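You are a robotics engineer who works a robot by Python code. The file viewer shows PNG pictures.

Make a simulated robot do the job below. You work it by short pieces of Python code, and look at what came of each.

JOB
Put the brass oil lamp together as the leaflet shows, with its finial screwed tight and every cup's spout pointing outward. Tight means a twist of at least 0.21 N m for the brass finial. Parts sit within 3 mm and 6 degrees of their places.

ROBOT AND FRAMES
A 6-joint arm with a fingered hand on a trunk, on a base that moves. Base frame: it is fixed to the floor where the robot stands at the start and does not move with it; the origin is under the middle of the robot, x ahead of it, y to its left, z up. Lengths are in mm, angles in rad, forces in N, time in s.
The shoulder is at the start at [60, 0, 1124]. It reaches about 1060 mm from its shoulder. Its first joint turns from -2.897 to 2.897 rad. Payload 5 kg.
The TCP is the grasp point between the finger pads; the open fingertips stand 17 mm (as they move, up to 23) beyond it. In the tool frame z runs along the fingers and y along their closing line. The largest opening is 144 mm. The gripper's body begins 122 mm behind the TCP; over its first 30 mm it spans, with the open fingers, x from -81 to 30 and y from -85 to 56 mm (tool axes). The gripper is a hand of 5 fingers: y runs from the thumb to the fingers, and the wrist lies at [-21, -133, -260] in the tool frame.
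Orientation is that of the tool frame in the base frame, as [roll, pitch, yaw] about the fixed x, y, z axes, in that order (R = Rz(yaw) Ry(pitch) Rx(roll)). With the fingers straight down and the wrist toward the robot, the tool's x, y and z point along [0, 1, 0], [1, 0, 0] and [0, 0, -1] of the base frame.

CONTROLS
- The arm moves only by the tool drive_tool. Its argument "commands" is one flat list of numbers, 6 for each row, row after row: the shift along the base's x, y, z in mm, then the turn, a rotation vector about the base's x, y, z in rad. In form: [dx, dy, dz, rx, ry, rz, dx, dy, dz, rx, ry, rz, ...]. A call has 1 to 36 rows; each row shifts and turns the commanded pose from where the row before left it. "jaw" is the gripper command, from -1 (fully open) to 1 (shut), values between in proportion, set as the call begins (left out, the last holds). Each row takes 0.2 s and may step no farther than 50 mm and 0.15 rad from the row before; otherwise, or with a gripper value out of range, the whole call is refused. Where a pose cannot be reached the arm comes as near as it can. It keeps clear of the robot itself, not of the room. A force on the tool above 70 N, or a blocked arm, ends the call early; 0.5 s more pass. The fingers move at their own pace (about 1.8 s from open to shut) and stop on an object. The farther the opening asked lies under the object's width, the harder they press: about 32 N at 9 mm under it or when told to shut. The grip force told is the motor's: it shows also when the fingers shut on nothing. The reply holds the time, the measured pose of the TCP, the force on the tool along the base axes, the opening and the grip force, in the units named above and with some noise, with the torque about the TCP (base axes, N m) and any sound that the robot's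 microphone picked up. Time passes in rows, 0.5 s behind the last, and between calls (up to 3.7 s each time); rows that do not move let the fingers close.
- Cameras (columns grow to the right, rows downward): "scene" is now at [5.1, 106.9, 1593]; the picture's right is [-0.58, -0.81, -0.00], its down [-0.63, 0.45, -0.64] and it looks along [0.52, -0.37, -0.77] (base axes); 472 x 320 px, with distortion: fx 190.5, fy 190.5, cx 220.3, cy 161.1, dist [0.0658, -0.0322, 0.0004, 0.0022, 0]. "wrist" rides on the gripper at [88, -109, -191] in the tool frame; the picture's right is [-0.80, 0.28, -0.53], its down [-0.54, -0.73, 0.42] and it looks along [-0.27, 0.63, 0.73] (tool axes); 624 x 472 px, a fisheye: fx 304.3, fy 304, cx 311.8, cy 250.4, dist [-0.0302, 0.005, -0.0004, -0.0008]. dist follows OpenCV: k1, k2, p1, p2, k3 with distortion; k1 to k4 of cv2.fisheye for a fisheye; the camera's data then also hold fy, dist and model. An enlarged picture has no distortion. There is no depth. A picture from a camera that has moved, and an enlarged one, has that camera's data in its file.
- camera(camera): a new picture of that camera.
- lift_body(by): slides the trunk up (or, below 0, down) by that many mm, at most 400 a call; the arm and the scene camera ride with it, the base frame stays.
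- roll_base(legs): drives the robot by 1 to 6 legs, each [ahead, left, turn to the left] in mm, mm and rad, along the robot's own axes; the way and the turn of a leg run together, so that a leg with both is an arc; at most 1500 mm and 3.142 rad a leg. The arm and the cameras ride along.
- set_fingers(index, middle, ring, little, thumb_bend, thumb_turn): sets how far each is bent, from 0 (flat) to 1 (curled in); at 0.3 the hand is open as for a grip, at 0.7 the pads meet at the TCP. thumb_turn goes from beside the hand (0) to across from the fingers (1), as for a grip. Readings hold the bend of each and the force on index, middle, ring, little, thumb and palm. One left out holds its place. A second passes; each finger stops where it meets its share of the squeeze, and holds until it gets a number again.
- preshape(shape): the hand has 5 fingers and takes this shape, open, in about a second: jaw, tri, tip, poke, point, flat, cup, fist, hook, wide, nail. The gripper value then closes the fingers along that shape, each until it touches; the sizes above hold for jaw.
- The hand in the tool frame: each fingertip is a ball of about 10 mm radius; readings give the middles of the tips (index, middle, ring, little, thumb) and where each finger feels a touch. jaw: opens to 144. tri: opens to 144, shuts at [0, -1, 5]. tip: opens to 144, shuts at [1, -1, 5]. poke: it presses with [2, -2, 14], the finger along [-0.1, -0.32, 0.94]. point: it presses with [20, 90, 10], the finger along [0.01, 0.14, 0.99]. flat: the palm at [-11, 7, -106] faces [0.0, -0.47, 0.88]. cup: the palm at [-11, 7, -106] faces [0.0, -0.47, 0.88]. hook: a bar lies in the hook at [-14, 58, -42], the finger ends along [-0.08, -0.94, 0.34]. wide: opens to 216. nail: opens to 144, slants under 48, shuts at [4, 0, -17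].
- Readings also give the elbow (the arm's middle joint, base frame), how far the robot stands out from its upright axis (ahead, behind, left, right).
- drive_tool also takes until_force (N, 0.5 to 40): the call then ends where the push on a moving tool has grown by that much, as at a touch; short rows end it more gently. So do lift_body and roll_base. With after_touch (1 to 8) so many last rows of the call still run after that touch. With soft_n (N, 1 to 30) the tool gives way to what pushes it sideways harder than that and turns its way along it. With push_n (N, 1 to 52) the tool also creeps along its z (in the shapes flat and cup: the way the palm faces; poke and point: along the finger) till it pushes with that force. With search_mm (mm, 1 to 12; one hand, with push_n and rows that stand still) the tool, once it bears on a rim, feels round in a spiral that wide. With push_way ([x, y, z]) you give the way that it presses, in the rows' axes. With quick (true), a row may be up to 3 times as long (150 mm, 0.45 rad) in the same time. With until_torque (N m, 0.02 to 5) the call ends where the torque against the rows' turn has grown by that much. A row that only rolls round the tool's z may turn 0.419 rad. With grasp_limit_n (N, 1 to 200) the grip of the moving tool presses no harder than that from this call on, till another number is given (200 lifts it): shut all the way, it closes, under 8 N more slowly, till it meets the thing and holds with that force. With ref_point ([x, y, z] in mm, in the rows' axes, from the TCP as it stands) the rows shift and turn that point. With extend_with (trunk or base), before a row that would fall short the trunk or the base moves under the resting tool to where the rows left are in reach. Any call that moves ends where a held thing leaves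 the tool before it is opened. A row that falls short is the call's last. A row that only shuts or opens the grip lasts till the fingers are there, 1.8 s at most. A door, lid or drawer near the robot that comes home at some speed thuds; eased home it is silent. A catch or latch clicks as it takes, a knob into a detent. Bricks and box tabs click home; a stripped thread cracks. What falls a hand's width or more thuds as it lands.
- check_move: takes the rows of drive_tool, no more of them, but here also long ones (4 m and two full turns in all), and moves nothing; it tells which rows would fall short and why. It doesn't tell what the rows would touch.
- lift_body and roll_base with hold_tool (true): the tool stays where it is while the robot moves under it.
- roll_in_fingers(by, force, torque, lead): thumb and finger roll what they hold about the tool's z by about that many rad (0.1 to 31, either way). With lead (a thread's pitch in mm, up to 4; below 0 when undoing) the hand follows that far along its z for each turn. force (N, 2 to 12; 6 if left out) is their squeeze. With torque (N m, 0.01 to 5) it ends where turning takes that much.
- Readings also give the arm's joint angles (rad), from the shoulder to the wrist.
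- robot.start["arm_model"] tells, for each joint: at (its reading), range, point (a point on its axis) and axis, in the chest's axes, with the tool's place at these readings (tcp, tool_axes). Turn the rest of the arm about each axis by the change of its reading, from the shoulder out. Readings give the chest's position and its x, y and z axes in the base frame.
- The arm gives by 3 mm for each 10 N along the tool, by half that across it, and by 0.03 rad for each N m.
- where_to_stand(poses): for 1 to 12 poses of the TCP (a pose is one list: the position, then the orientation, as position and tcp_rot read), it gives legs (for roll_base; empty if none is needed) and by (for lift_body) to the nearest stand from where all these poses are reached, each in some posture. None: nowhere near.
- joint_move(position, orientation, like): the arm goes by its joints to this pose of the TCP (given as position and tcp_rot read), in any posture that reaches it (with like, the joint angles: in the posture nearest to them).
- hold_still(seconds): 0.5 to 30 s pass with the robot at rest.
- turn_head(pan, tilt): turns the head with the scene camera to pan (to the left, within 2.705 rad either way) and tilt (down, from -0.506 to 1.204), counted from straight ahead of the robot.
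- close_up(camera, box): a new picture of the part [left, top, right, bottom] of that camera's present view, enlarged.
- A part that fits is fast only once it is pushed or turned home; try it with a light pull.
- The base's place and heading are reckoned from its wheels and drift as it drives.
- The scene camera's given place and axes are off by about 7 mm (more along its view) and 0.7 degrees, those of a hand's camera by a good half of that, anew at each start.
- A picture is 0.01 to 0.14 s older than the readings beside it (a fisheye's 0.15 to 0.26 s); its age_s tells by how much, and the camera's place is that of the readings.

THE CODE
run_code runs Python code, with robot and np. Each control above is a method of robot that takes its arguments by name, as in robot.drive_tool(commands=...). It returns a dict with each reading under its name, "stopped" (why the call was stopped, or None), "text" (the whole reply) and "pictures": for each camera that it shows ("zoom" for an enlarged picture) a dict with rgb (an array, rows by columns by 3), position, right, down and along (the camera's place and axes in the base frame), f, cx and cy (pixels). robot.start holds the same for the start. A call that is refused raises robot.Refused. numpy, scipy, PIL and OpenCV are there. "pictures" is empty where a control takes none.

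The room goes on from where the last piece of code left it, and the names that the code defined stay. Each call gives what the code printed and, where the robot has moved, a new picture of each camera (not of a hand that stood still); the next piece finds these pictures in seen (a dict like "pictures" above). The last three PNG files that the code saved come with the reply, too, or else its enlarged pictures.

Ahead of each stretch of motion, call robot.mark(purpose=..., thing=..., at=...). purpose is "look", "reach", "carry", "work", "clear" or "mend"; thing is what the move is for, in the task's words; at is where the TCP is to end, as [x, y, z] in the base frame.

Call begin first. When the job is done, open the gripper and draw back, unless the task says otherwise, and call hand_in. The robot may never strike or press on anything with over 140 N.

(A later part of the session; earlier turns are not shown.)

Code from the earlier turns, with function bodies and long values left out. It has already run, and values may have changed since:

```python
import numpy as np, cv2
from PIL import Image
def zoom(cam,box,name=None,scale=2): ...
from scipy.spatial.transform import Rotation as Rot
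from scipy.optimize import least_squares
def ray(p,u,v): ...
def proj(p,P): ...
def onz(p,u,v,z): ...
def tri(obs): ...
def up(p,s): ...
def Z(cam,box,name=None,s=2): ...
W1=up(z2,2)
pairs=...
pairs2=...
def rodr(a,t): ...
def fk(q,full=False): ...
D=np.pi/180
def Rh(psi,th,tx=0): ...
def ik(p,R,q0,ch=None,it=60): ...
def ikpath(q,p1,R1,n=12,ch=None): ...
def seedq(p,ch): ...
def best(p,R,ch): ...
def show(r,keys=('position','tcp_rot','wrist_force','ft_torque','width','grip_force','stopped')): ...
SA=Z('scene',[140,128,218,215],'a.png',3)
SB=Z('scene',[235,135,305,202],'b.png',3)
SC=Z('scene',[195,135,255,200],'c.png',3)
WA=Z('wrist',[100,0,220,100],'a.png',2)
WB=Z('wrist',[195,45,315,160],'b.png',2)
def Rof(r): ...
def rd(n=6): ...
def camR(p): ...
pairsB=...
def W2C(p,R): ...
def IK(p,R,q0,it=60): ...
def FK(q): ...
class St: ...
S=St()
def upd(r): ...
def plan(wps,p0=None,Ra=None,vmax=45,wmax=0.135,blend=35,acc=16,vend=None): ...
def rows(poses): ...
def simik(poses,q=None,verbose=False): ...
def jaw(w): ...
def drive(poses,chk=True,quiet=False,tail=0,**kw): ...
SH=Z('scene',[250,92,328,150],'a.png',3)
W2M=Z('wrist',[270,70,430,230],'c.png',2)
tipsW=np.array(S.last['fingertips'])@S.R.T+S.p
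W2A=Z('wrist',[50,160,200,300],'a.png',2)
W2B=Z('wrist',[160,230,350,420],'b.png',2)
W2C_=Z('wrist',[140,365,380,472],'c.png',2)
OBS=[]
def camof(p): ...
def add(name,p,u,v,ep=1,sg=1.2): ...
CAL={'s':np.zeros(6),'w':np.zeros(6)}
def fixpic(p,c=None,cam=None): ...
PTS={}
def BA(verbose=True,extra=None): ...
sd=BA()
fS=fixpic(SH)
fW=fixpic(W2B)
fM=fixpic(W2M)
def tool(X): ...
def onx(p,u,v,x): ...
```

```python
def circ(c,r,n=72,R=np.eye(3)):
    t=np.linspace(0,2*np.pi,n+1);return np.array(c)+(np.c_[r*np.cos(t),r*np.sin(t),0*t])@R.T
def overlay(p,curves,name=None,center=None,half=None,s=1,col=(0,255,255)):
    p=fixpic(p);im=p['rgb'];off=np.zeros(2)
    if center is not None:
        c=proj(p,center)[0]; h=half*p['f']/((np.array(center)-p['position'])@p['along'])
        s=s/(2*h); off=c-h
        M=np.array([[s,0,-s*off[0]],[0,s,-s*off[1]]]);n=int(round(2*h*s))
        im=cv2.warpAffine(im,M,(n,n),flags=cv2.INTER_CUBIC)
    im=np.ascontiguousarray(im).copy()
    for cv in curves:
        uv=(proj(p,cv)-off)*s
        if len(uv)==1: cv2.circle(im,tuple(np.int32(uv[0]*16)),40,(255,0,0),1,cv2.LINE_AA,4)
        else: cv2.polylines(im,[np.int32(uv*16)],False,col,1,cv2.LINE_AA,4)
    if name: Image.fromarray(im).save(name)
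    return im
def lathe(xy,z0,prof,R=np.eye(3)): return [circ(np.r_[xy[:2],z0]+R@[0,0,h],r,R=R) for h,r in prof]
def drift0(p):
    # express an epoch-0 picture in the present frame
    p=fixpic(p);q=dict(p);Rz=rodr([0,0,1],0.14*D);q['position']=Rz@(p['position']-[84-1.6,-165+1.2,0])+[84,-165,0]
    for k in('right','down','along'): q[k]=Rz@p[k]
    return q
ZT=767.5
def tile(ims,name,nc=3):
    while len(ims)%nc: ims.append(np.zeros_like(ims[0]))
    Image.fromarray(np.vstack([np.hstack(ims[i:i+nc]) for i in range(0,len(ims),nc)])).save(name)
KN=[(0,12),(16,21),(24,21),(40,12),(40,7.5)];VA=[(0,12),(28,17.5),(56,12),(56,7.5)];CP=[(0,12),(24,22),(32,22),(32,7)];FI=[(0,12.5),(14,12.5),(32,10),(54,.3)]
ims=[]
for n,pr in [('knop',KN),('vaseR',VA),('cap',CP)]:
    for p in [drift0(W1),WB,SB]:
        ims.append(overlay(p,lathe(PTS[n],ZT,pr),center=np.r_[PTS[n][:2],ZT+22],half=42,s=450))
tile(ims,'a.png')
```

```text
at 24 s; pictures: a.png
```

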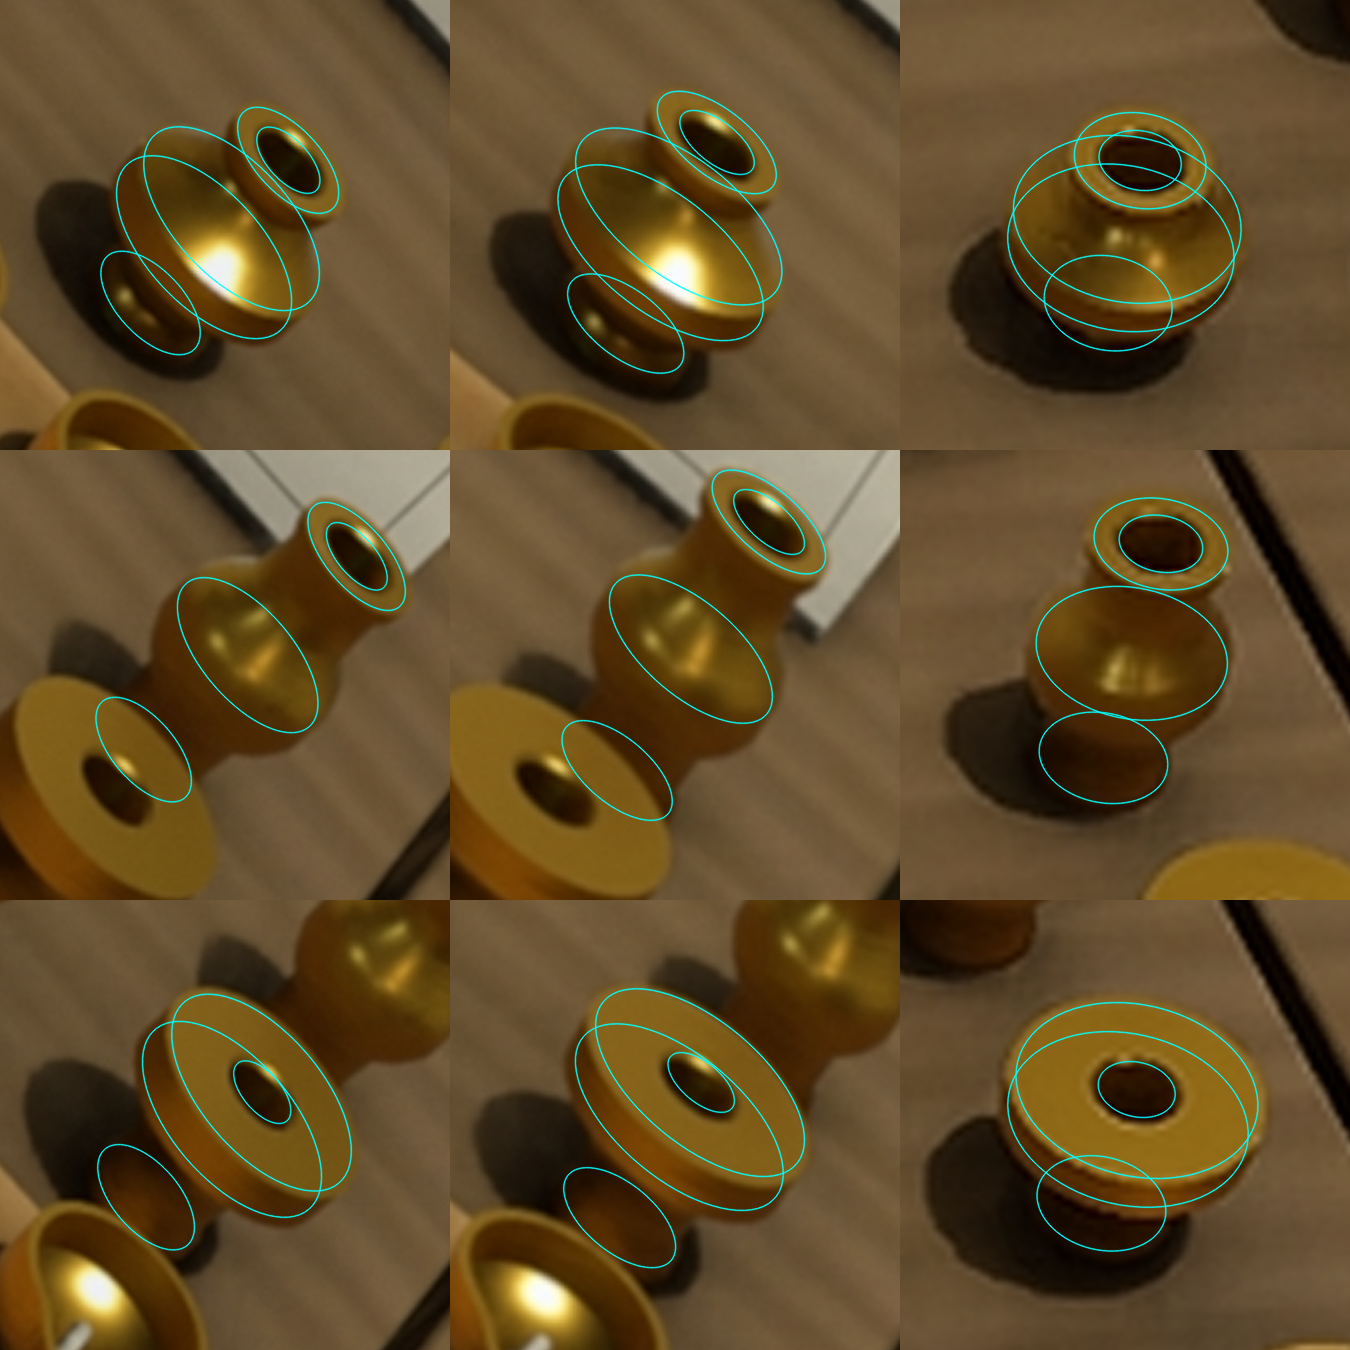

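```python
ZT=766.5
def caps(a,b,r0,r1=None,step=6):
    a=np.array(a,float);b=np.array(b,float);r1=r0 if r1 is None else r1
    n=max(2,int(np.linalg.norm(b-a)/step)+1);t=np.linspace(0,1,n)[:,None]
    return np.c_[a+(b-a)*t,r0+(r1-r0)*t]
def handmodel(w):
    h=w/2+10.5;d=h-45.5;parts={}
    parts['itip']=caps((0,h,5),(3,53+d*.75,-16+d*.05),10)
    parts['ttip']=caps((0,-h,4),(2,-60-d*.6,-27),10,12)
    parts['index']=np.vstack([caps((3,53+d*.75,-16),(7,60+d*.42,-52),11),caps((7,60+d*.42,-52),(15,42,-108),12,15)])
    parts['thumb']=np.vstack([caps((2,-60-d*.6,-27),(4,-64-d*.2,-76),12.5,15),caps((4,-64-d*.2,-76),(5,-45,-130),19,25)])
    c=[]
    for m,p,dd,t in [((-12,45,-105),(-13,38,-48),(-12,2,-45),(-13,-5,-67)),((-37,42,-110),(-38,34,-55),(-36,-3,-55),(-36,-10,-78)),((-64,32,-118),(-62,28,-63),(-55,-5,-63),(-51,-12,-87))]:
        c+= [caps(m,p,13,12),caps(p,dd,12),caps(dd,t,11)]
    parts['curled']=np.vstack(c)
    parts['palm']=np.vstack([caps((x,28,-120),(-21+(x+21)*.6,-65,-175),19,24,10) for x in(-63,-44,-25,-6,13)])
    parts['wrist']=caps((-21,-85,-196),(-21,-133,-260),45,48,15)
    parts['cam']=np.vstack([caps((92,-116,-200),(97,-127,-213),27),caps((80,-120,-205),(20,-105,-205),14)])
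    return parts
def sd_cyl(P,c,r,z0,z1):
    dr=np.hypot(P[:,0]-c[0],P[:,1]-c[1])-r;dz=np.maximum(z0-P[:,2],P[:,2]-z1)
    return np.where((dr>0)&(dz>0),np.hypot(dr,dz),np.maximum(dr,dz))
def sd_cap(P,a,b,r):
    a=np.array(a,float);b=np.array(b,float);t=np.clip((P-a)@(b-a)/((b-a)@(b-a)),0,1);return np.linalg.norm(P-a-t[:,None]*(b-a),axis=1)-r
def sd_box(P,c,R,h):
    q=np.abs((P-c)@R)-h;return np.linalg.norm(np.maximum(q,0),axis=1)+np.minimum(q.max(1),0)
TA=np.array([np.cos(-14.8*D),np.sin(-14.8*D),0]);TB=np.array([-TA[1],TA[0],0]);EZ=np.array([0,0,1.]);RT=np.c_[TA,TB,EZ]
def dirv(a): return np.array([np.cos(a*D),np.sin(a*D),0])
OB={}
def set_lathe(n,xy,z0,secs): OB[n]=[('cyl',np.array(xy[:2]),r,z0+a,z0+b) for a,b,r in secs]
SEC={'knop':[(0,42,13),(12,29,22)],'vase':[(0,58,13),(17,40,19)],'cap':[(0,33,13),(24,33,24)],'fin':[(0,15,13),(15,45,10),(45,56,5)]}
def set_cross(n,c,ztop,rad,ang):
    o=[('cyl',np.array(c[:2]),17,ztop-17,ztop)]
    for k in range(4):
        e=np.r_[c[:2],0]+rad*dirv(ang+90*k);o+=[('cyl',e[:2],9.5,ztop-15,ztop),('cap',np.r_[c[:2],ztop-8],e+[0,0,ztop-8],5)]
    OB[n]=o
def crossfit(k):
    P=np.array([PTS[k+i] for i in '1234']);c=P.mean(0);d=P-c
    a=np.angle(np.sum((d[:,0]+1j*d[:,1])**4))/4/D
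    return c,np.hypot(d[:,0],d[:,1]).mean(),a
CR={k:crossfit(k) for k in 'LMS'};print(CR)
for k in CR: set_cross(k,CR[k][0],CR[k][0][2],CR[k][1],CR[k][2])
for n,s_ in [('knop','knop'),('vaseL','vase'),('vaseR','vase'),('cap','cap'),('fin','fin')]: set_lathe(n,PTS[n],ZT,SEC[s_])
ROD=PTS['rodtip'].copy()
OB['rod']=[('cyl',ROD[:2],7,ZT,ROD[2])];OB['foot']=[('cyl',ROD[:2],75,ZT,ZT+15),('cyl',ROD[:2],60,ZT,ZT+22),('cyl',ROD[:2],36,ZT,ZT+33),('cyl',ROD[:2],22,ZT,ZT+43)]
OB['table']=[('box',np.r_[ROD[:2],0]+TA*150+[0,0,ZT-20],RT,np.array([300,2000,20]))]
tc=np.mean([PTS['tray%d'%i] for i in(1,2,3,4)],0);OB['tray']=[('box',tc-[0,0,7],RT,np.array([94,120,7]))]
CUP={}
for i in range(3):
    for j in range(4):
        CUP[i,j]=tc+TA*(i-1)*63.5+TB*(1.5-j)*60; CUP[i,j][2]=799
def set_cup(n,c,a): OB[n]=[('cyl',np.array(c[:2]),21.5,c[2]-17,c[2]),('cap',np.array(c)+dirv(a)*18,np.array(c)+dirv(a)*28+[0,0,2],4)]
for k,c in CUP.items(): set_cup('cup%d%d'%k,c,165.2)
bl=PTS['leafBL'];upv=(TA*145+EZ*262);Ll=np.linalg.norm(upv);upv/=Ll
OB['leaflet']=[('box',bl-TB*210+upv*Ll/2,np.c_[upv,TB,np.cross(upv,TB)],np.array([Ll/2,212,3]))]
OB['wall']=[('box',np.r_[ROD[:2],0]+TA*560+[0,0,1000],RT,np.array([80,2000,1000]))]
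fs=fixpic(SB)
OB['mugs']=[('cyl',onz(fs,1290,252,ZT+98)[:2],46,ZT,ZT+102),('cyl',onz(fs,1470,495,ZT+98)[:2],48,ZT,ZT+102)];print(OB['mugs'])
def sdo(P,o): return {'cyl':sd_cyl,'cap':sd_cap,'box':sd_box}[o[0]](P,*o[1:])
def clear(poses,w,skip=(),top=5,q=None,pr=True,arm=True):
    hm=handmodel(w);lab=np.concatenate([[k]*len(v) for k,v in hm.items()]);H=np.vstack(list(hm.values()))
    P=np.vstack([H[:,:3]@R.T+p for p,R in poses]);rr=np.tile(H[:,3],len(poses));lab=np.tile(lab,len(poses));idx=np.repeat(np.arange(len(poses)),len(H))
    if arm:
        Q,_,_=simik(poses,q)
        for i,qq in enumerate(Q):
            pts=FK(qq)[2];A=np.vstack([caps(pts[2],pts[4],62,50,30)])
            P=np.vstack([P,A[:,:3]]);rr=np.r_[rr,A[:,3]];lab=np.r_[lab,['arm']*len(A)];idx=np.r_[idx,[i]*len(A)]
    out=[]
    for n,os_ in OB.items():
        if n in skip: continue
        d=np.min([sdo(P,o) for o in os_],0)-rr;i=d.argmin();out.append((round(float(d[i]),1),n,str(lab[i]),int(idx[i])))
    out.sort()
    if pr: print('clear',out[:top])
    return out
PINCH=np.array([-0.2,-0.5,4.7]);TX=-1.1
def at(c,R): return (np.array(c,float)-R@PINCH,R)
for psi in(-15,-25,-35):
    R=Rh(psi,28,TX);g=np.r_[PTS['knop'][:2],787.5]
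    ps=plan([at(g+[0,0,50],R),at(g,R)]);simik(ps,verbose=True);clear(ps,60)
print((R@np.array([0.2,90.9,1.8])))
Image.fromarray(overlay(fW,[[t] for t in tipsW]+[circ(t,10,R=camR(fW)) for t in tipsW]+lathe(PTS['knop'],ZT,[(25,22),(41,13),(41,7.5)]))).save('a.png')
```

```text
{'L': (array([688.86, -12.06, 783.95]), np.float64(104.91973884926448), np.float64(30.138556261027944)), 'M': (array([ 980.26, -145.31,  783.95]), np.float64(82.10231970468868), np.float64(34.3202617654743)), 'S': (array([ 814.09, -179.61,  783.93]), np.float64(58.09760752836108), np.float64(5.11983392368045))}
[('cyl', array([ 522.27, -737.19]), 46, 766.5, 868.5), ('cyl', array([ 412.66, -713.93]), 48, 766.5, 868.5)]
rows 6 err 0.000 smin 0.284 q5 range 0.91 1.04 maxdq 0.07 qend [ 0.65  0.94  0.    1.5   0.99  0.91 -1.68]
clear [(8.0, 'knop', 'ttip', 6), (8.6, 'cap', 'curled', 6), (8.8, 'vaseR', 'curled', 6), (11.0, 'table', 'ttip', 6), (15.1, 'cup22', 'thumb', 6)]
rows 6 err 0.000 smin 0.246 q5 range 0.76 1.04 maxdq 0.16 qend [ 0.64  0.88  0.    1.64  1.23  0.76 -1.7 ]
clear [(7.4, 'cap', 'curled', 6), (8.0, 'knop', 'ttip', 6), (11.0, 'table', 'ttip', 6), (16.7, 'tray', 'ttip', 6), (17.5, 'cup22', 'thumb', 6)]
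rows 7 err 0.000 smin 0.205 q5 range 0.63 1.04 maxdq 0.22 qend [ 0.61  0.82  0.    1.76  1.52  0.63 -1.77]
clear [(7.2, 'cap', 'curled', 7), (8.0, 'knop', 'ttip', 7), (11.0, 'table', 'ttip', 7), (17.8, 'tray', 'ttip', 7), (19.4, 'cup21', 'thumb', 7)]
[ 74.59 -51.98   0.05]
at 24 s; pictures: a.png
```

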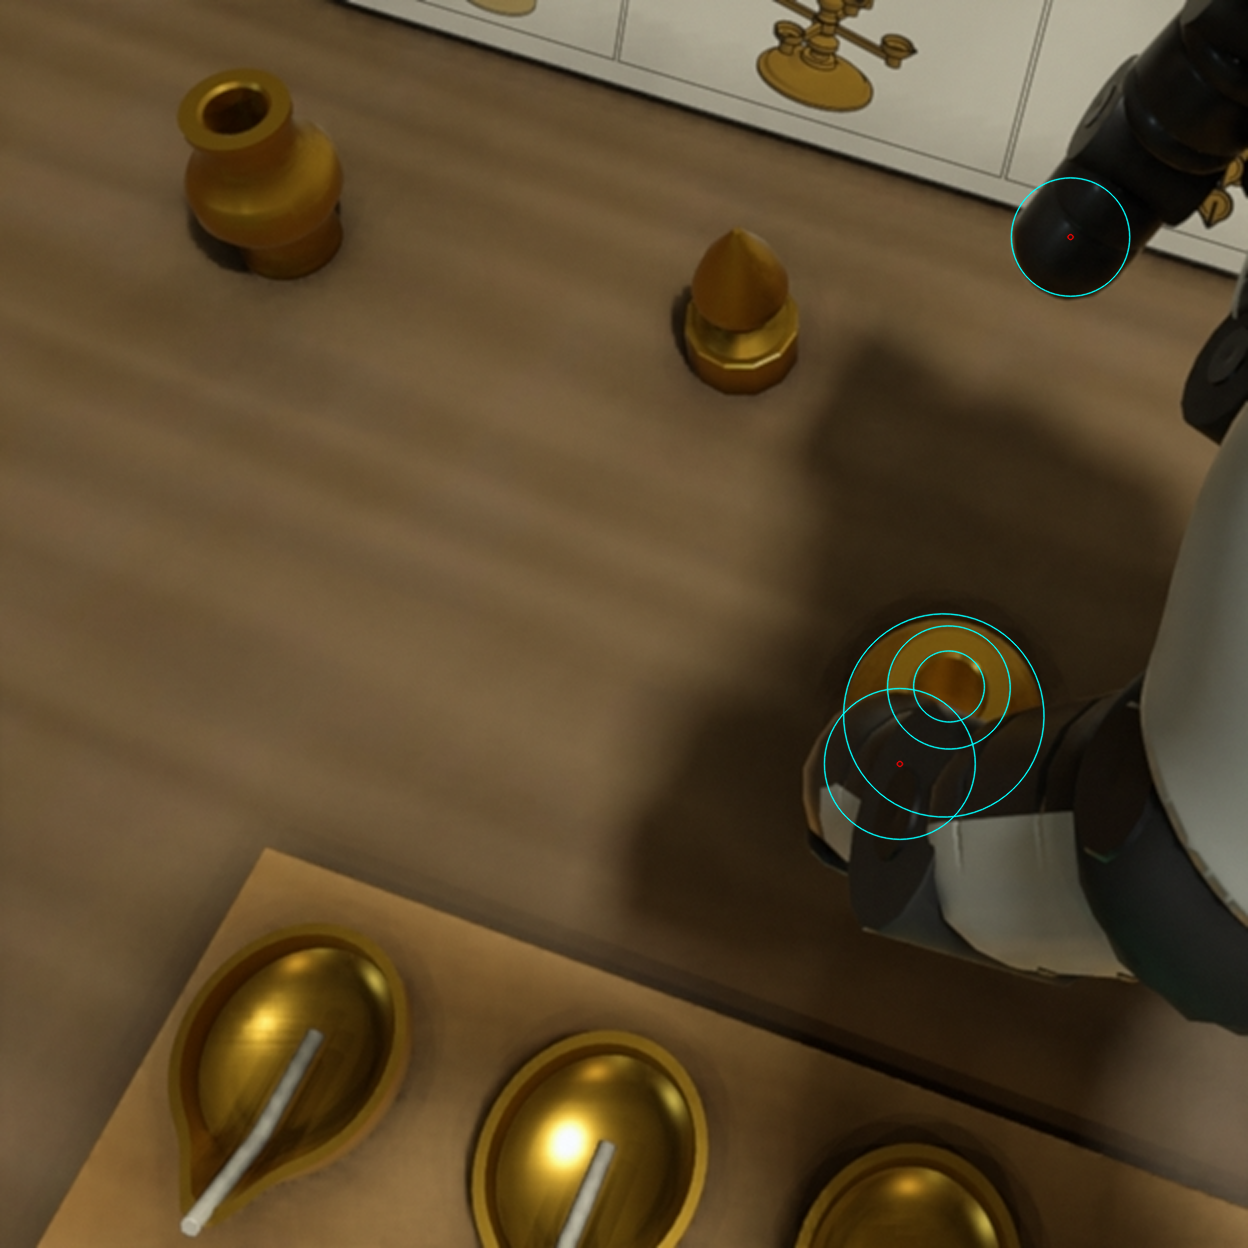

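```python
def wz(c,half,name=None,s=2,cam='wrist'):
    """enlarged picture around 3D point c, +-half mm"""
    p=robot.camera(camera=cam)['pictures'][cam]; f=fixpic(p); c=np.array(c,float)
    d=c-f['position'];d/=np.linalg.norm(d);e1=np.cross(d,f['down']);e1/=np.linalg.norm(e1);e2=np.cross(d,e1)
    uv=proj(f,[c+half*(np.cos(t)*e1+np.sin(t)*e2) for t in np.linspace(0,6.28,16)])
    H,W=p['rgb'].shape[:2];lo=np.maximum(uv.min(0),0);hi=np.minimum(uv.max(0),[W,H])
    return Z(cam,[lo[0],lo[1],hi[0],hi[1]],name,s if cam=='wrist' else 3)
def tips(): return np.array(S.last['fingertips'])[[0,4]]@S.R.T+S.p
def tipcirc(p): return [circ(t,10,R=(lambda d:np.c_[np.cross(d,[0,1,0.3])/np.linalg.norm(np.cross(d,[0,1,0.3])),np.cross(d,np.cross(d,[0,1,0.3])/np.linalg.norm(np.cross(d,[0,1,0.3]))),d])((t-p['position'])/np.linalg.norm(t-p['position']))) for t in tips()]
R=Rh(-20,28,TX);g=np.r_[PTS['knop'][:2],787.5]
r=drive(plan([at(g+[0,0,45],R),at(g,R)],vend=7),jaw=jaw(60))
print(r['fingertips'],tips(),tips().mean(0))
A=wz(g,45);B=wz(g,45,cam='scene')
KN=[(0,13),(17,22),(25,22),(41,13),(41,7.5)]
tile([overlay(p,lathe(PTS['knop'],ZT,KN)+tipcirc(p),center=g,half=45,s=700) for p in(A,B)],'a.png',2)
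```

```text
{'position': [685.0, -555.9, 790.5], 'tcp_rot': [3.121, -0.494, 1.224], 'wrist_force': [-0.4, 0.2, 0.0], 'ft_torque': [0.0, 0.04, -0.02], 'width': 60.5, 'grip_force': 0.1, 'stopped': None}
  err [ 0.89  1.98 -1.25] [ 0.26 -0.17  0.09]
[[1.1, 39.0, 4.8], [-11.9, -5.0, -66.6], [-35.7, -10.2, -78.3], [-52.7, -11.8, -86.4], [-0.6, -41.5, 3.9]] [[ 722.74 -566.49  787.5 ]
 [ 646.64 -540.2   786.03]] [ 684.69 -553.35  786.77]
at 25 s; pictures: scene, wrist, a.png
```

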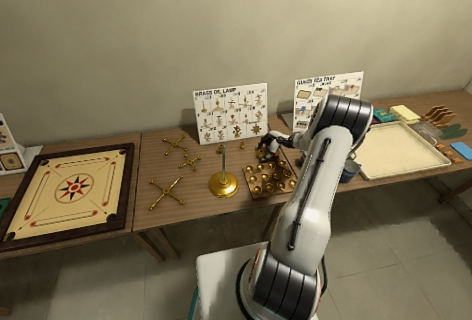

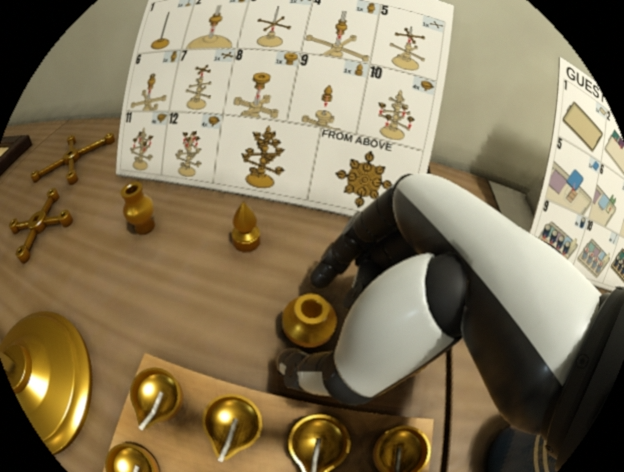

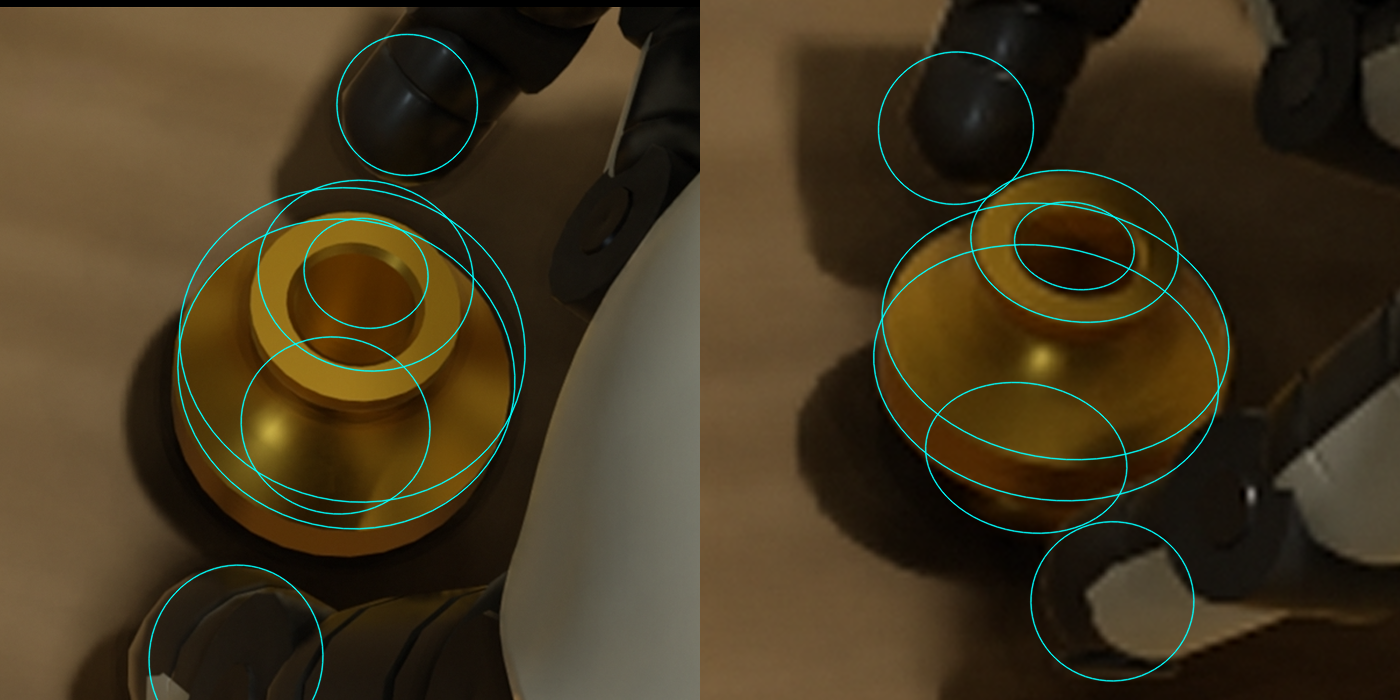

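```python
from scipy import ndimage as ndi
def rectify(p,c,half,res=0.1,R=np.eye(3)):
    p=fixpic(p);n=int(2*half/res)+1;g=np.linspace(-half,half,n)
    X,Y=np.meshgrid(g,g);P=np.array(c)+np.c_[X.ravel(),-Y.ravel(),0*X.ravel()]@R.T
    uv=proj(p,P).reshape(n,n,2).astype(np.float32)
    return cv2.remap(p['rgb'],uv[...,0],uv[...,1],cv2.INTER_CUBIC,borderMode=cv2.BORDER_REPLICATE)
def fitc(p,c,radii,search=5,res=0.1,dr=0.0,blur=2,R=np.eye(3),arc=None):
    """centre of concentric horizontal circles near c (plane z=c[2]); returns point in that plane, debug image, scale"""
    half=max(radii)+search+2;im=rectify(p,c,half,res,R);n=im.shape[0]
    f=cv2.GaussianBlur(np.log(im.astype(np.float32)+12),(0,0),blur)
    gx=cv2.Sobel(f,cv2.CV_32F,1,0);gy=cv2.Sobel(f,cv2.CV_32F,0,1)
    t=np.linspace(0,2*np.pi,90,endpoint=False) if arc is None else np.linspace(arc[0]*D,arc[1]*D,70);ct,st=np.cos(t),-np.sin(t)
    def score(cx,cy,k):
        s=0
        for r in radii:
            x=(cx[...,None]+k*r/res*ct).astype(np.float32).reshape(-1,len(t));y=(cy[...,None]+k*r/res*st).astype(np.float32).reshape(-1,len(t))
            a=cv2.remap(gx,x,y,cv2.INTER_LINEAR);b=cv2.remap(gy,x,y,cv2.INTER_LINEAR)
            s=s+np.sqrt(np.linalg.norm(a*ct[:,None]+b*st[:,None],axis=-1)).mean(-1)
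        return s.reshape(cx.shape)
    c0=(n-1)/2;bestv=None
    ks=[1] if dr==0 else np.linspace(1-dr,1+dr,9)
    g=np.arange(-search,search+.01,.25)/res;CX,CY=np.meshgrid(c0+g,c0+g)
    for k in ks:
        s=score(CX,CY,k);i=np.unravel_index(s.argmax(),s.shape)
        if bestv is None or s[i]>bestv[0]: bestv=(s[i],CX[i],CY[i],k)
    g=np.arange(-.3,.31,.04)/res;CX,CY=np.meshgrid(bestv[1]+g,bestv[2]+g)
    for k in ([1] if dr==0 else bestv[3]+np.linspace(-dr/4,dr/4,9)):
        s=score(CX,CY,k);i=np.unravel_index(s.argmax(),s.shape)
        if s[i]>=bestv[0]: bestv=(s[i],CX[i],CY[i],k)
    _,x,y,k=bestv
    dbg=im.copy()
    for r in radii:
        for a in np.arange(0,360,10): cv2.circle(dbg,(int((x+k*r/res*np.cos(a*D))*16),int((y+k*r/res*np.sin(a*D))*16)),16,(0,255,255),-1,cv2.LINE_AA,4)
    X=np.array(c)+R@np.array([(x-c0)*res,-(y-c0)*res,0])
    return X,cv2.resize(dbg,(280,280),interpolation=cv2.INTER_AREA if n>280 else cv2.INTER_CUBIC),k
DBG=[]
def addc(name,p,radii,search=5,c=None,ep=1,sg=None,dr=0.04,replace=True,sgmm=0.12):
    c=PTS[name] if c is None else c
    f=drift0(p) if ep==0 else fixpic(p)
    uv=proj(f,c)[0];H,W=p['rgb'].shape[:2]
    if not(0<uv[0]<W and 0<uv[1]<H): return None
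    X,d,k=fitc(f,c,radii,search,dr=dr);u,v=proj(f,X)[0]
    cv2.putText(d,name,(4,16),0,.55,(255,255,255),1);DBG.append(d)
    if replace: OBS[:]=[o for o in OBS if not(o[0]==name and np.allclose(o[1]['position'],p['position'],atol=1))]
    dist=(X-f['position'])@f['along']
    add(name,p,u,v,ep,sg or max(1.0,sgmm*p['f']/dist));return X,k
W3A=Z('wrist',[0,125,130,270],'b.png');W3B=Z('wrist',[110,170,270,270],'c.png')
print(A['position'],seen['wrist']['position'])
DBG=[]
print(addc('knop',A,[13,7.7],6),addc('knop',B,[13,7.7],5),addc('vaseL',W3B,[13,7.7],8),addc('vaseL',W2B,[13,7.7]),addc('vaseL',W2A,[13,7.7]))
for n in['S1','S2','S3','S4','M1','M2','M3','M4']: print(n,addc(n,W3A,[9,3.7],7),addc(n,W2A,[9,3.7],3),addc(n,SA,[9,3.7],3))
tile(DBG,'a.png',6)
```

```text
[ 574.4 -529.2  997.7] [ 574.4 -529.2  997.7]
(array([ 680.32, -554.26,  807.4 ]), np.float64(0.9675)) (array([ 683.73, -555.67,  807.4 ]), np.float64(1.0)) (array([ 799.8 , -377.04,  824.63]), np.float64(0.98)) (array([ 807.71, -371.53,  824.63]), np.float64(0.9675)) (array([ 807.71, -371.49,  824.63]), np.float64(0.9675))
S1 (array([ 803.94, -128.87,  783.9 ]), np.float64(0.95)) (array([ 809.31, -122.04,  783.9 ]), np.float64(1.03)) (array([ 808.1 , -121.29,  783.9 ]), np.float64(1.025))
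S2 (array([ 864.78, -180.01,  783.92]), np.float64(0.97)) (array([ 871.82, -174.81,  783.92]), np.float64(1.05)) (array([ 871.09, -174.16,  783.92]), np.float64(1.04))
S3 (array([ 812.11, -244.73,  783.92]), np.float64(0.95)) (array([ 818.39, -237.7 ,  783.92]), np.float64(1.05)) (array([ 818.31, -237.2 ,  783.92]), np.float64(1.0350000000000001))
S4 (array([ 752.68, -190.35,  783.97]), np.float64(0.95)) (array([ 755.97, -185.39,  783.97]), np.float64(1.05)) (array([ 755.84, -184.52,  783.97]), np.float64(1.05))
M1 (array([926.58, -85.12, 783.98]), np.float64(0.9875)) (array([934.23, -77.47, 783.98]), np.float64(1.05)) (array([933.2 , -77.72, 783.98]), np.float64(1.04))
M2 (array([1041.2 , -105.45,  783.98]), np.float64(0.95)) (array([1048.56,  -98.5 ,  783.98]), np.float64(1.0475)) (array([1046.81,  -99.92,  783.98]), np.float64(0.95))
M3 (array([1018.77, -220.25,  783.94]), np.float64(0.95)) (array([1026.51, -213.13,  783.94]), np.float64(1.0475)) (array([1025.76, -212.84,  783.94]), np.float64(1.0225))
M4 (array([ 907.49, -198.92,  783.91]), np.float64(0.97)) (array([ 912.44, -192.27,  783.91]), np.float64(1.05)) (array([ 912.03, -191.81,  783.91]), np.float64(1.05))
at 25 s; pictures: b.png, c.png, a.png
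```

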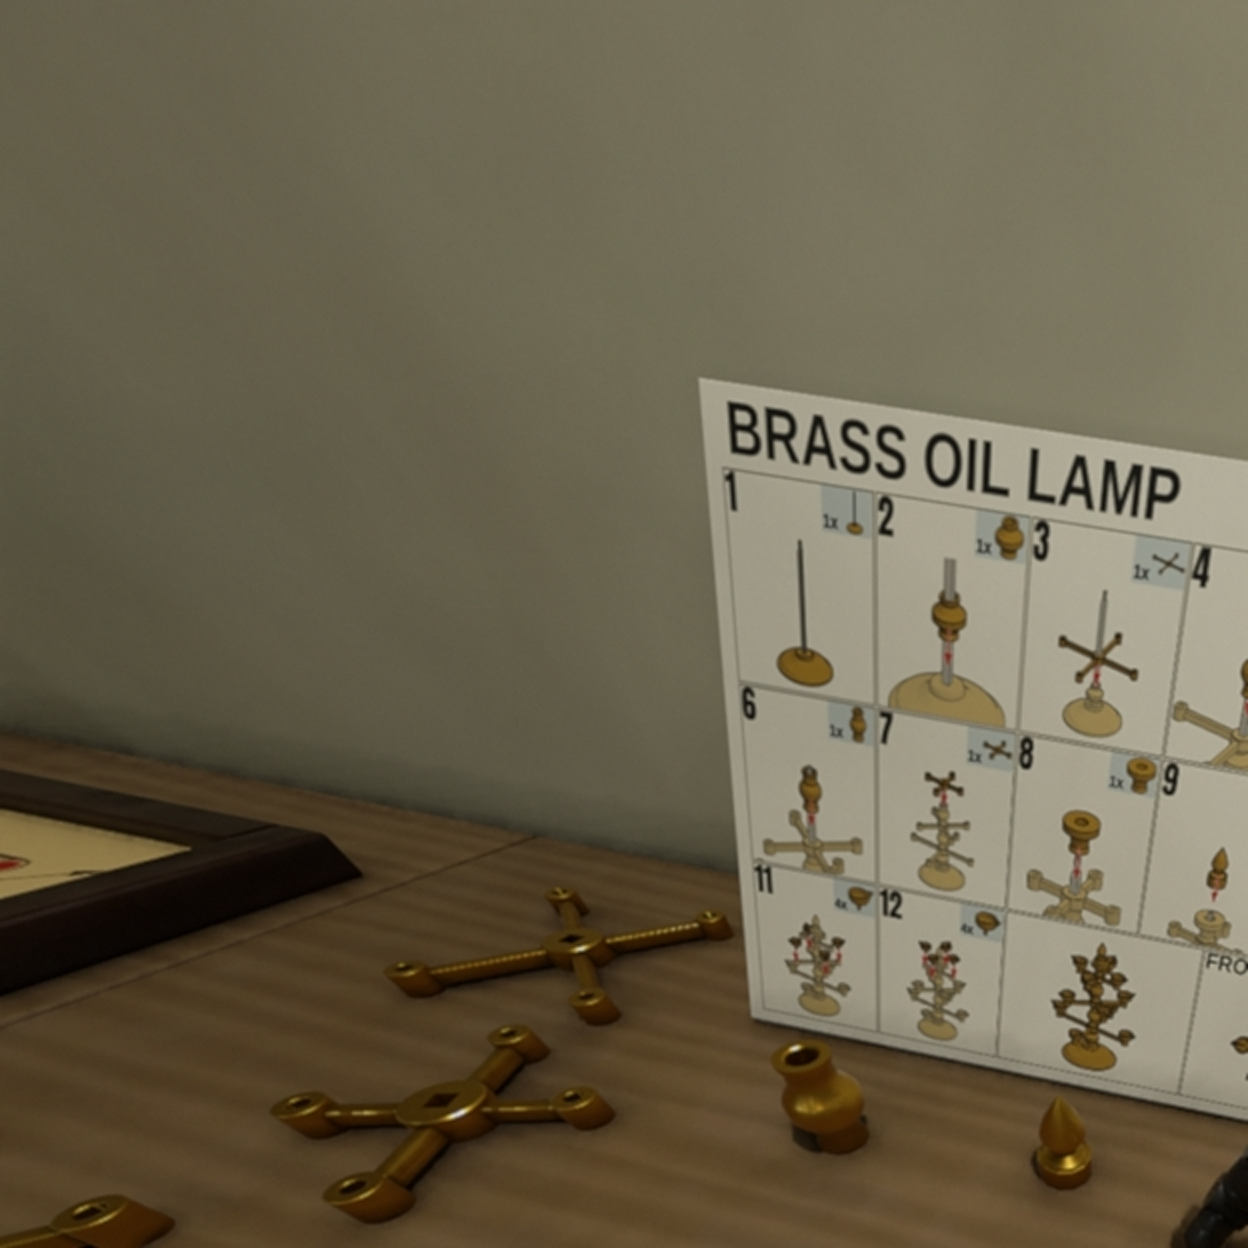

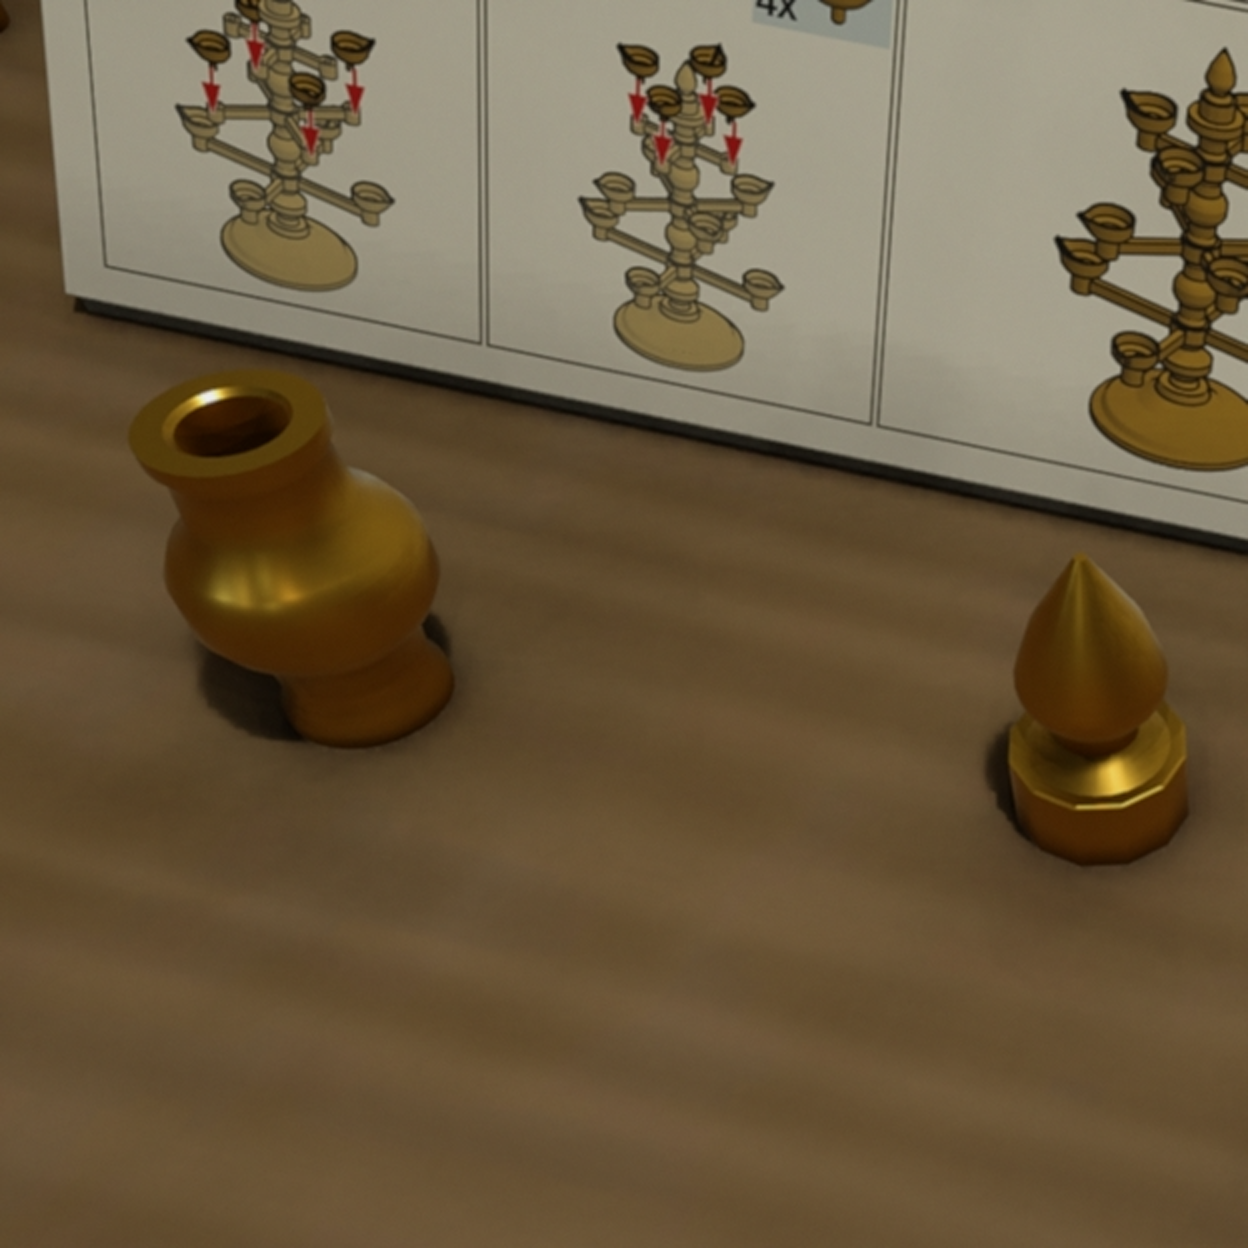

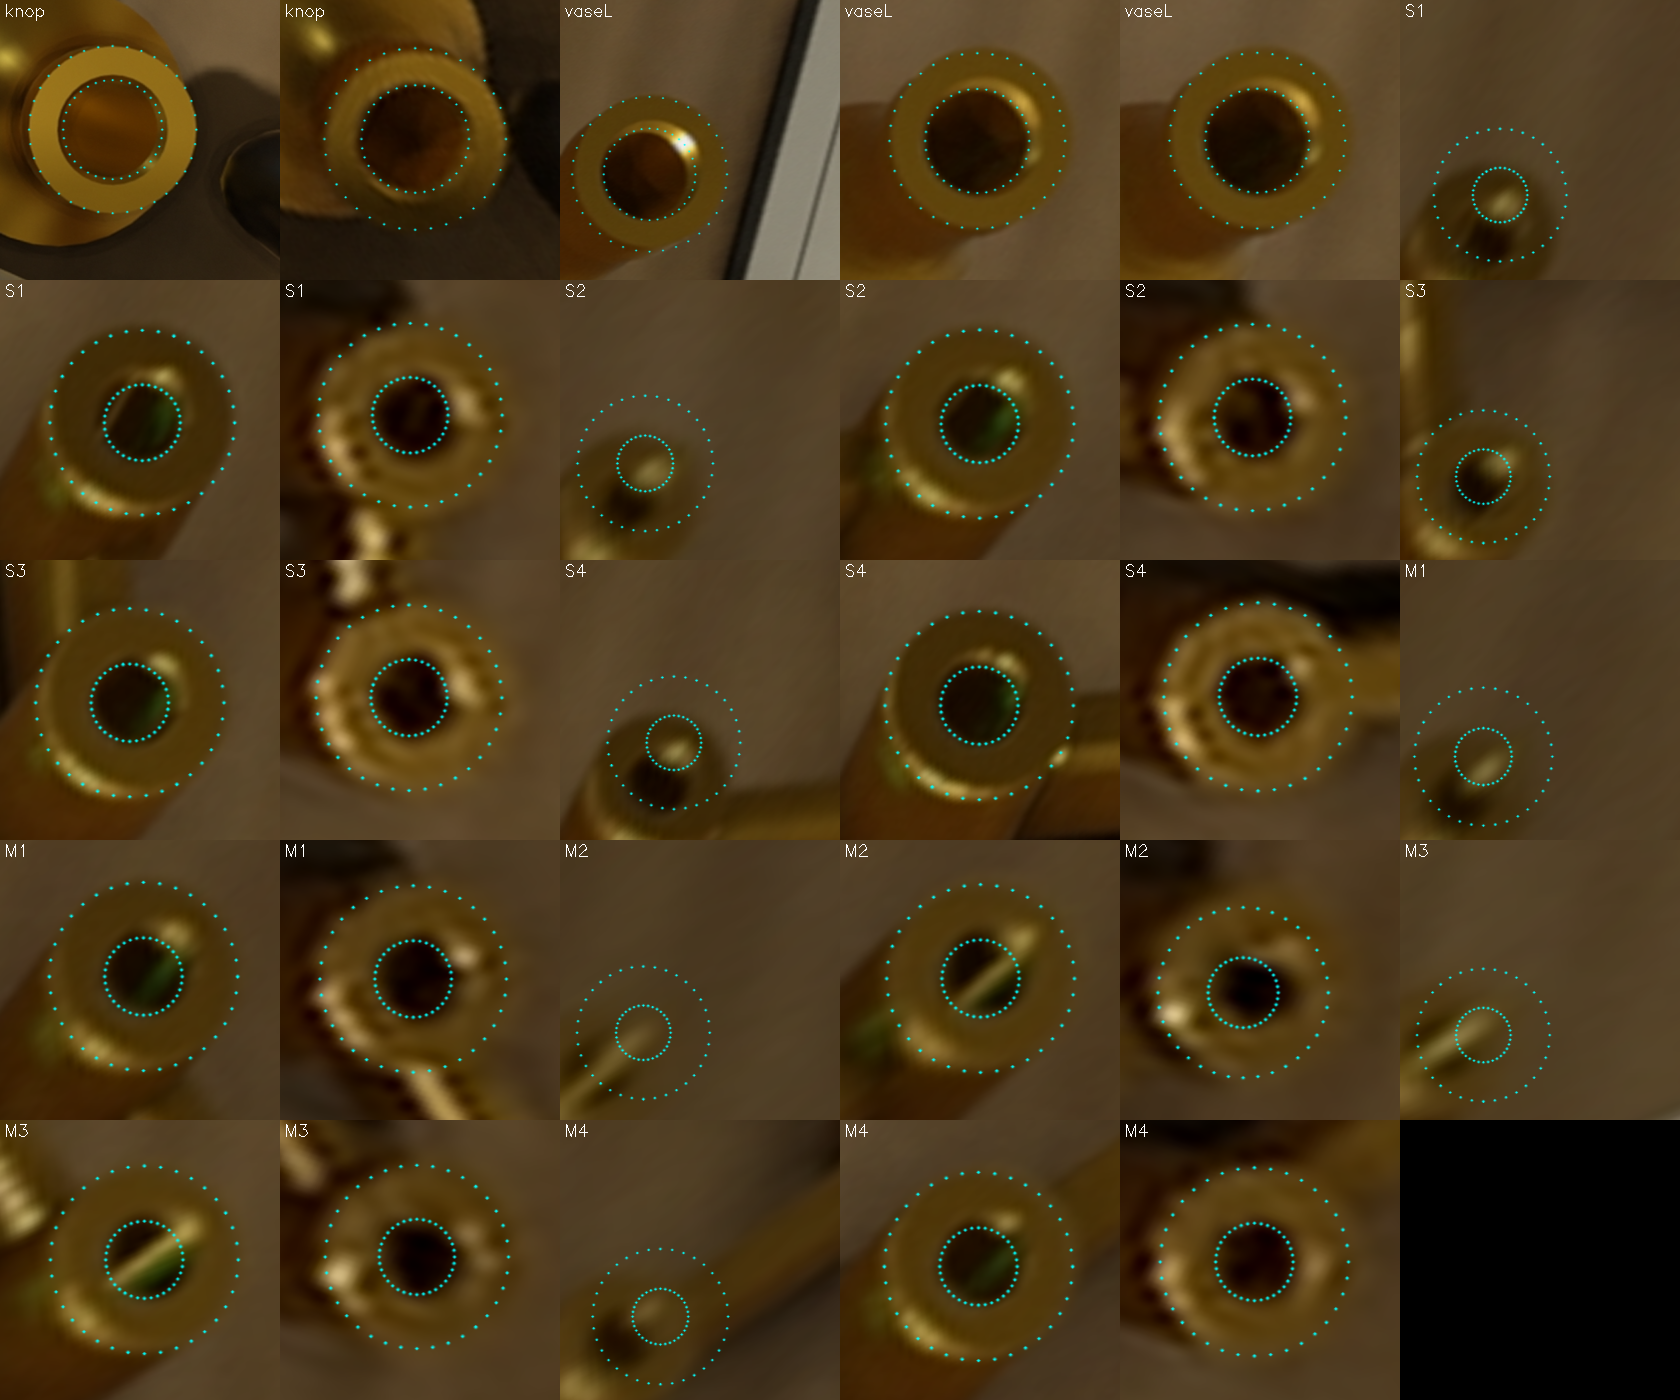

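```python
def rm(name,p): OBS[:]=[o for o in OBS if not(o[0]==name and np.allclose(o[1]['position'],p['position'],atol=1))]
for k,u,v in [('S1',301,1108),('S2',512,1036),('S3',575,1100),('S4',353,1188),('M1',406,971),('M2',560,894),('M3',709,917),('M4',588,997),('Mc',572,939),('Sc',443,1101),('L3',97,1211)]:
    rm(k,W3A);add(k,W3A,u,v,1,1.0)
rm('vaseL',W3B);add('vaseL',W3B,229,424,1,2);add('fin',W3B,1080,555,1,2);add('leafBL',W3B,68,294,1,2)
OBS[:]=[o for o in OBS if not(o[0]=='leafBL' and o[1]['position'][0]<500)]
rm('M2',SA);add('M2',SA,541,123)
sd=BA()
for n in PTS: print(n,PTS[n],sd[n])
print(A['position'],S.p+S.R@[88.2,-109.3,-190.8])
```

```text
scene [ 1.79 -0.04  0.47] [-0.41 -0.5   0.13] sd [2.08 2.23 2.25] [0.08 0.12 0.09]
wrist [-3.34 -3.34  0.76] [-0.3  -0.25 -0.16] sd [1.44 1.56 2.64] [0.07 0.06 0.08]
drift [-0.03  0.93] -0.1535156228838724 rms 0.7814954896300267
 outlier tray1 s 0 612 880 [-0.3  -3.34]
 outlier vaseL s 0 607 187 [0.77 2.68]
 outlier S1 w 1 301 1108 [-1.07 -3.34]
view noise max 3.390269491015324 0.10799480452307755
L1 [640.57  85.32 771.97] [1.55 1.65 2.91]
L2 [784.53  47.48 771.94] [1.66 1.72 2.91]
L3 [747.26 -97.48 771.88] [1.61 1.57 2.91]
L4 [603.06 -59.33 771.95] [1.53 1.48 2.91]
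Lc [693.8   -5.99 772.16] [1.7  1.63 3.01]
M1 [939.44 -71.36 771.98] [1.79 1.8  2.91]
M2 [1054.1   -92.21  771.96] [2.   1.94 2.9 ]
M3 [1032.66 -207.26  771.9 ] [2.02 1.8  2.9 ]
M4 [ 918.57 -186.25  771.88] [1.8  1.69 2.9 ]
Mc [ 986.43 -139.38  772.59] [1.92 1.81 2.91]
S1 [ 814.23 -115.84  771.89] [1.66 1.62 2.91]
S2 [ 877.61 -168.86  771.86] [1.74 1.66 2.9 ]
S3 [ 824.43 -232.25  771.92] [1.71 1.57 2.9 ]
S4 [ 761.23 -179.44  772.01] [1.63 1.54 2.9 ]
Sc [ 819.67 -174.49  772.08] [1.69 1.62 2.91]
cap [ 656.97 -627.56  788.94] [2.04 1.43 2.89]
fin [ 793.37 -493.96  811.05] [1.87 1.43 2.85]
knop [ 689.89 -552.89  796.95] [1.78 1.35 2.83]
leafBL [ 918.32 -278.94  762.32] [2.6  2.08 3.21]
rodtip [ 612.13 -280.26 1048.46] [1.62 1.39 2.7 ]
tray1 [ 472.36 -367.2   770.89] [1.63 1.35 2.88]
tray2 [ 655.8  -415.16  771.43] [1.66 1.4  2.85]
tray3 [ 411.09 -599.71  770.9 ] [1.87 1.46 2.96]
tray4 [ 594.69 -648.08  771.47] [1.78 1.39 2.89]
vaseL [ 814.13 -367.16  813.6 ] [1.73 1.49 2.82]
vaseR [ 730.13 -649.31  813.02] [2.13 1.46 2.87]
wick1 [ 466.82 -396.71  791.6 ] [1.63 1.33 2.86]
wick2 [ 590.4  -429.09  791.71] [1.63 1.37 2.82]
wick3 [ 421.29 -571.77  790.9 ] [1.78 1.35 2.86]
[ 574.4 -529.2  997.7] [ 574.55 -528.45  998.29]
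at 25 s; pictures: none, as the robot has not moved
```

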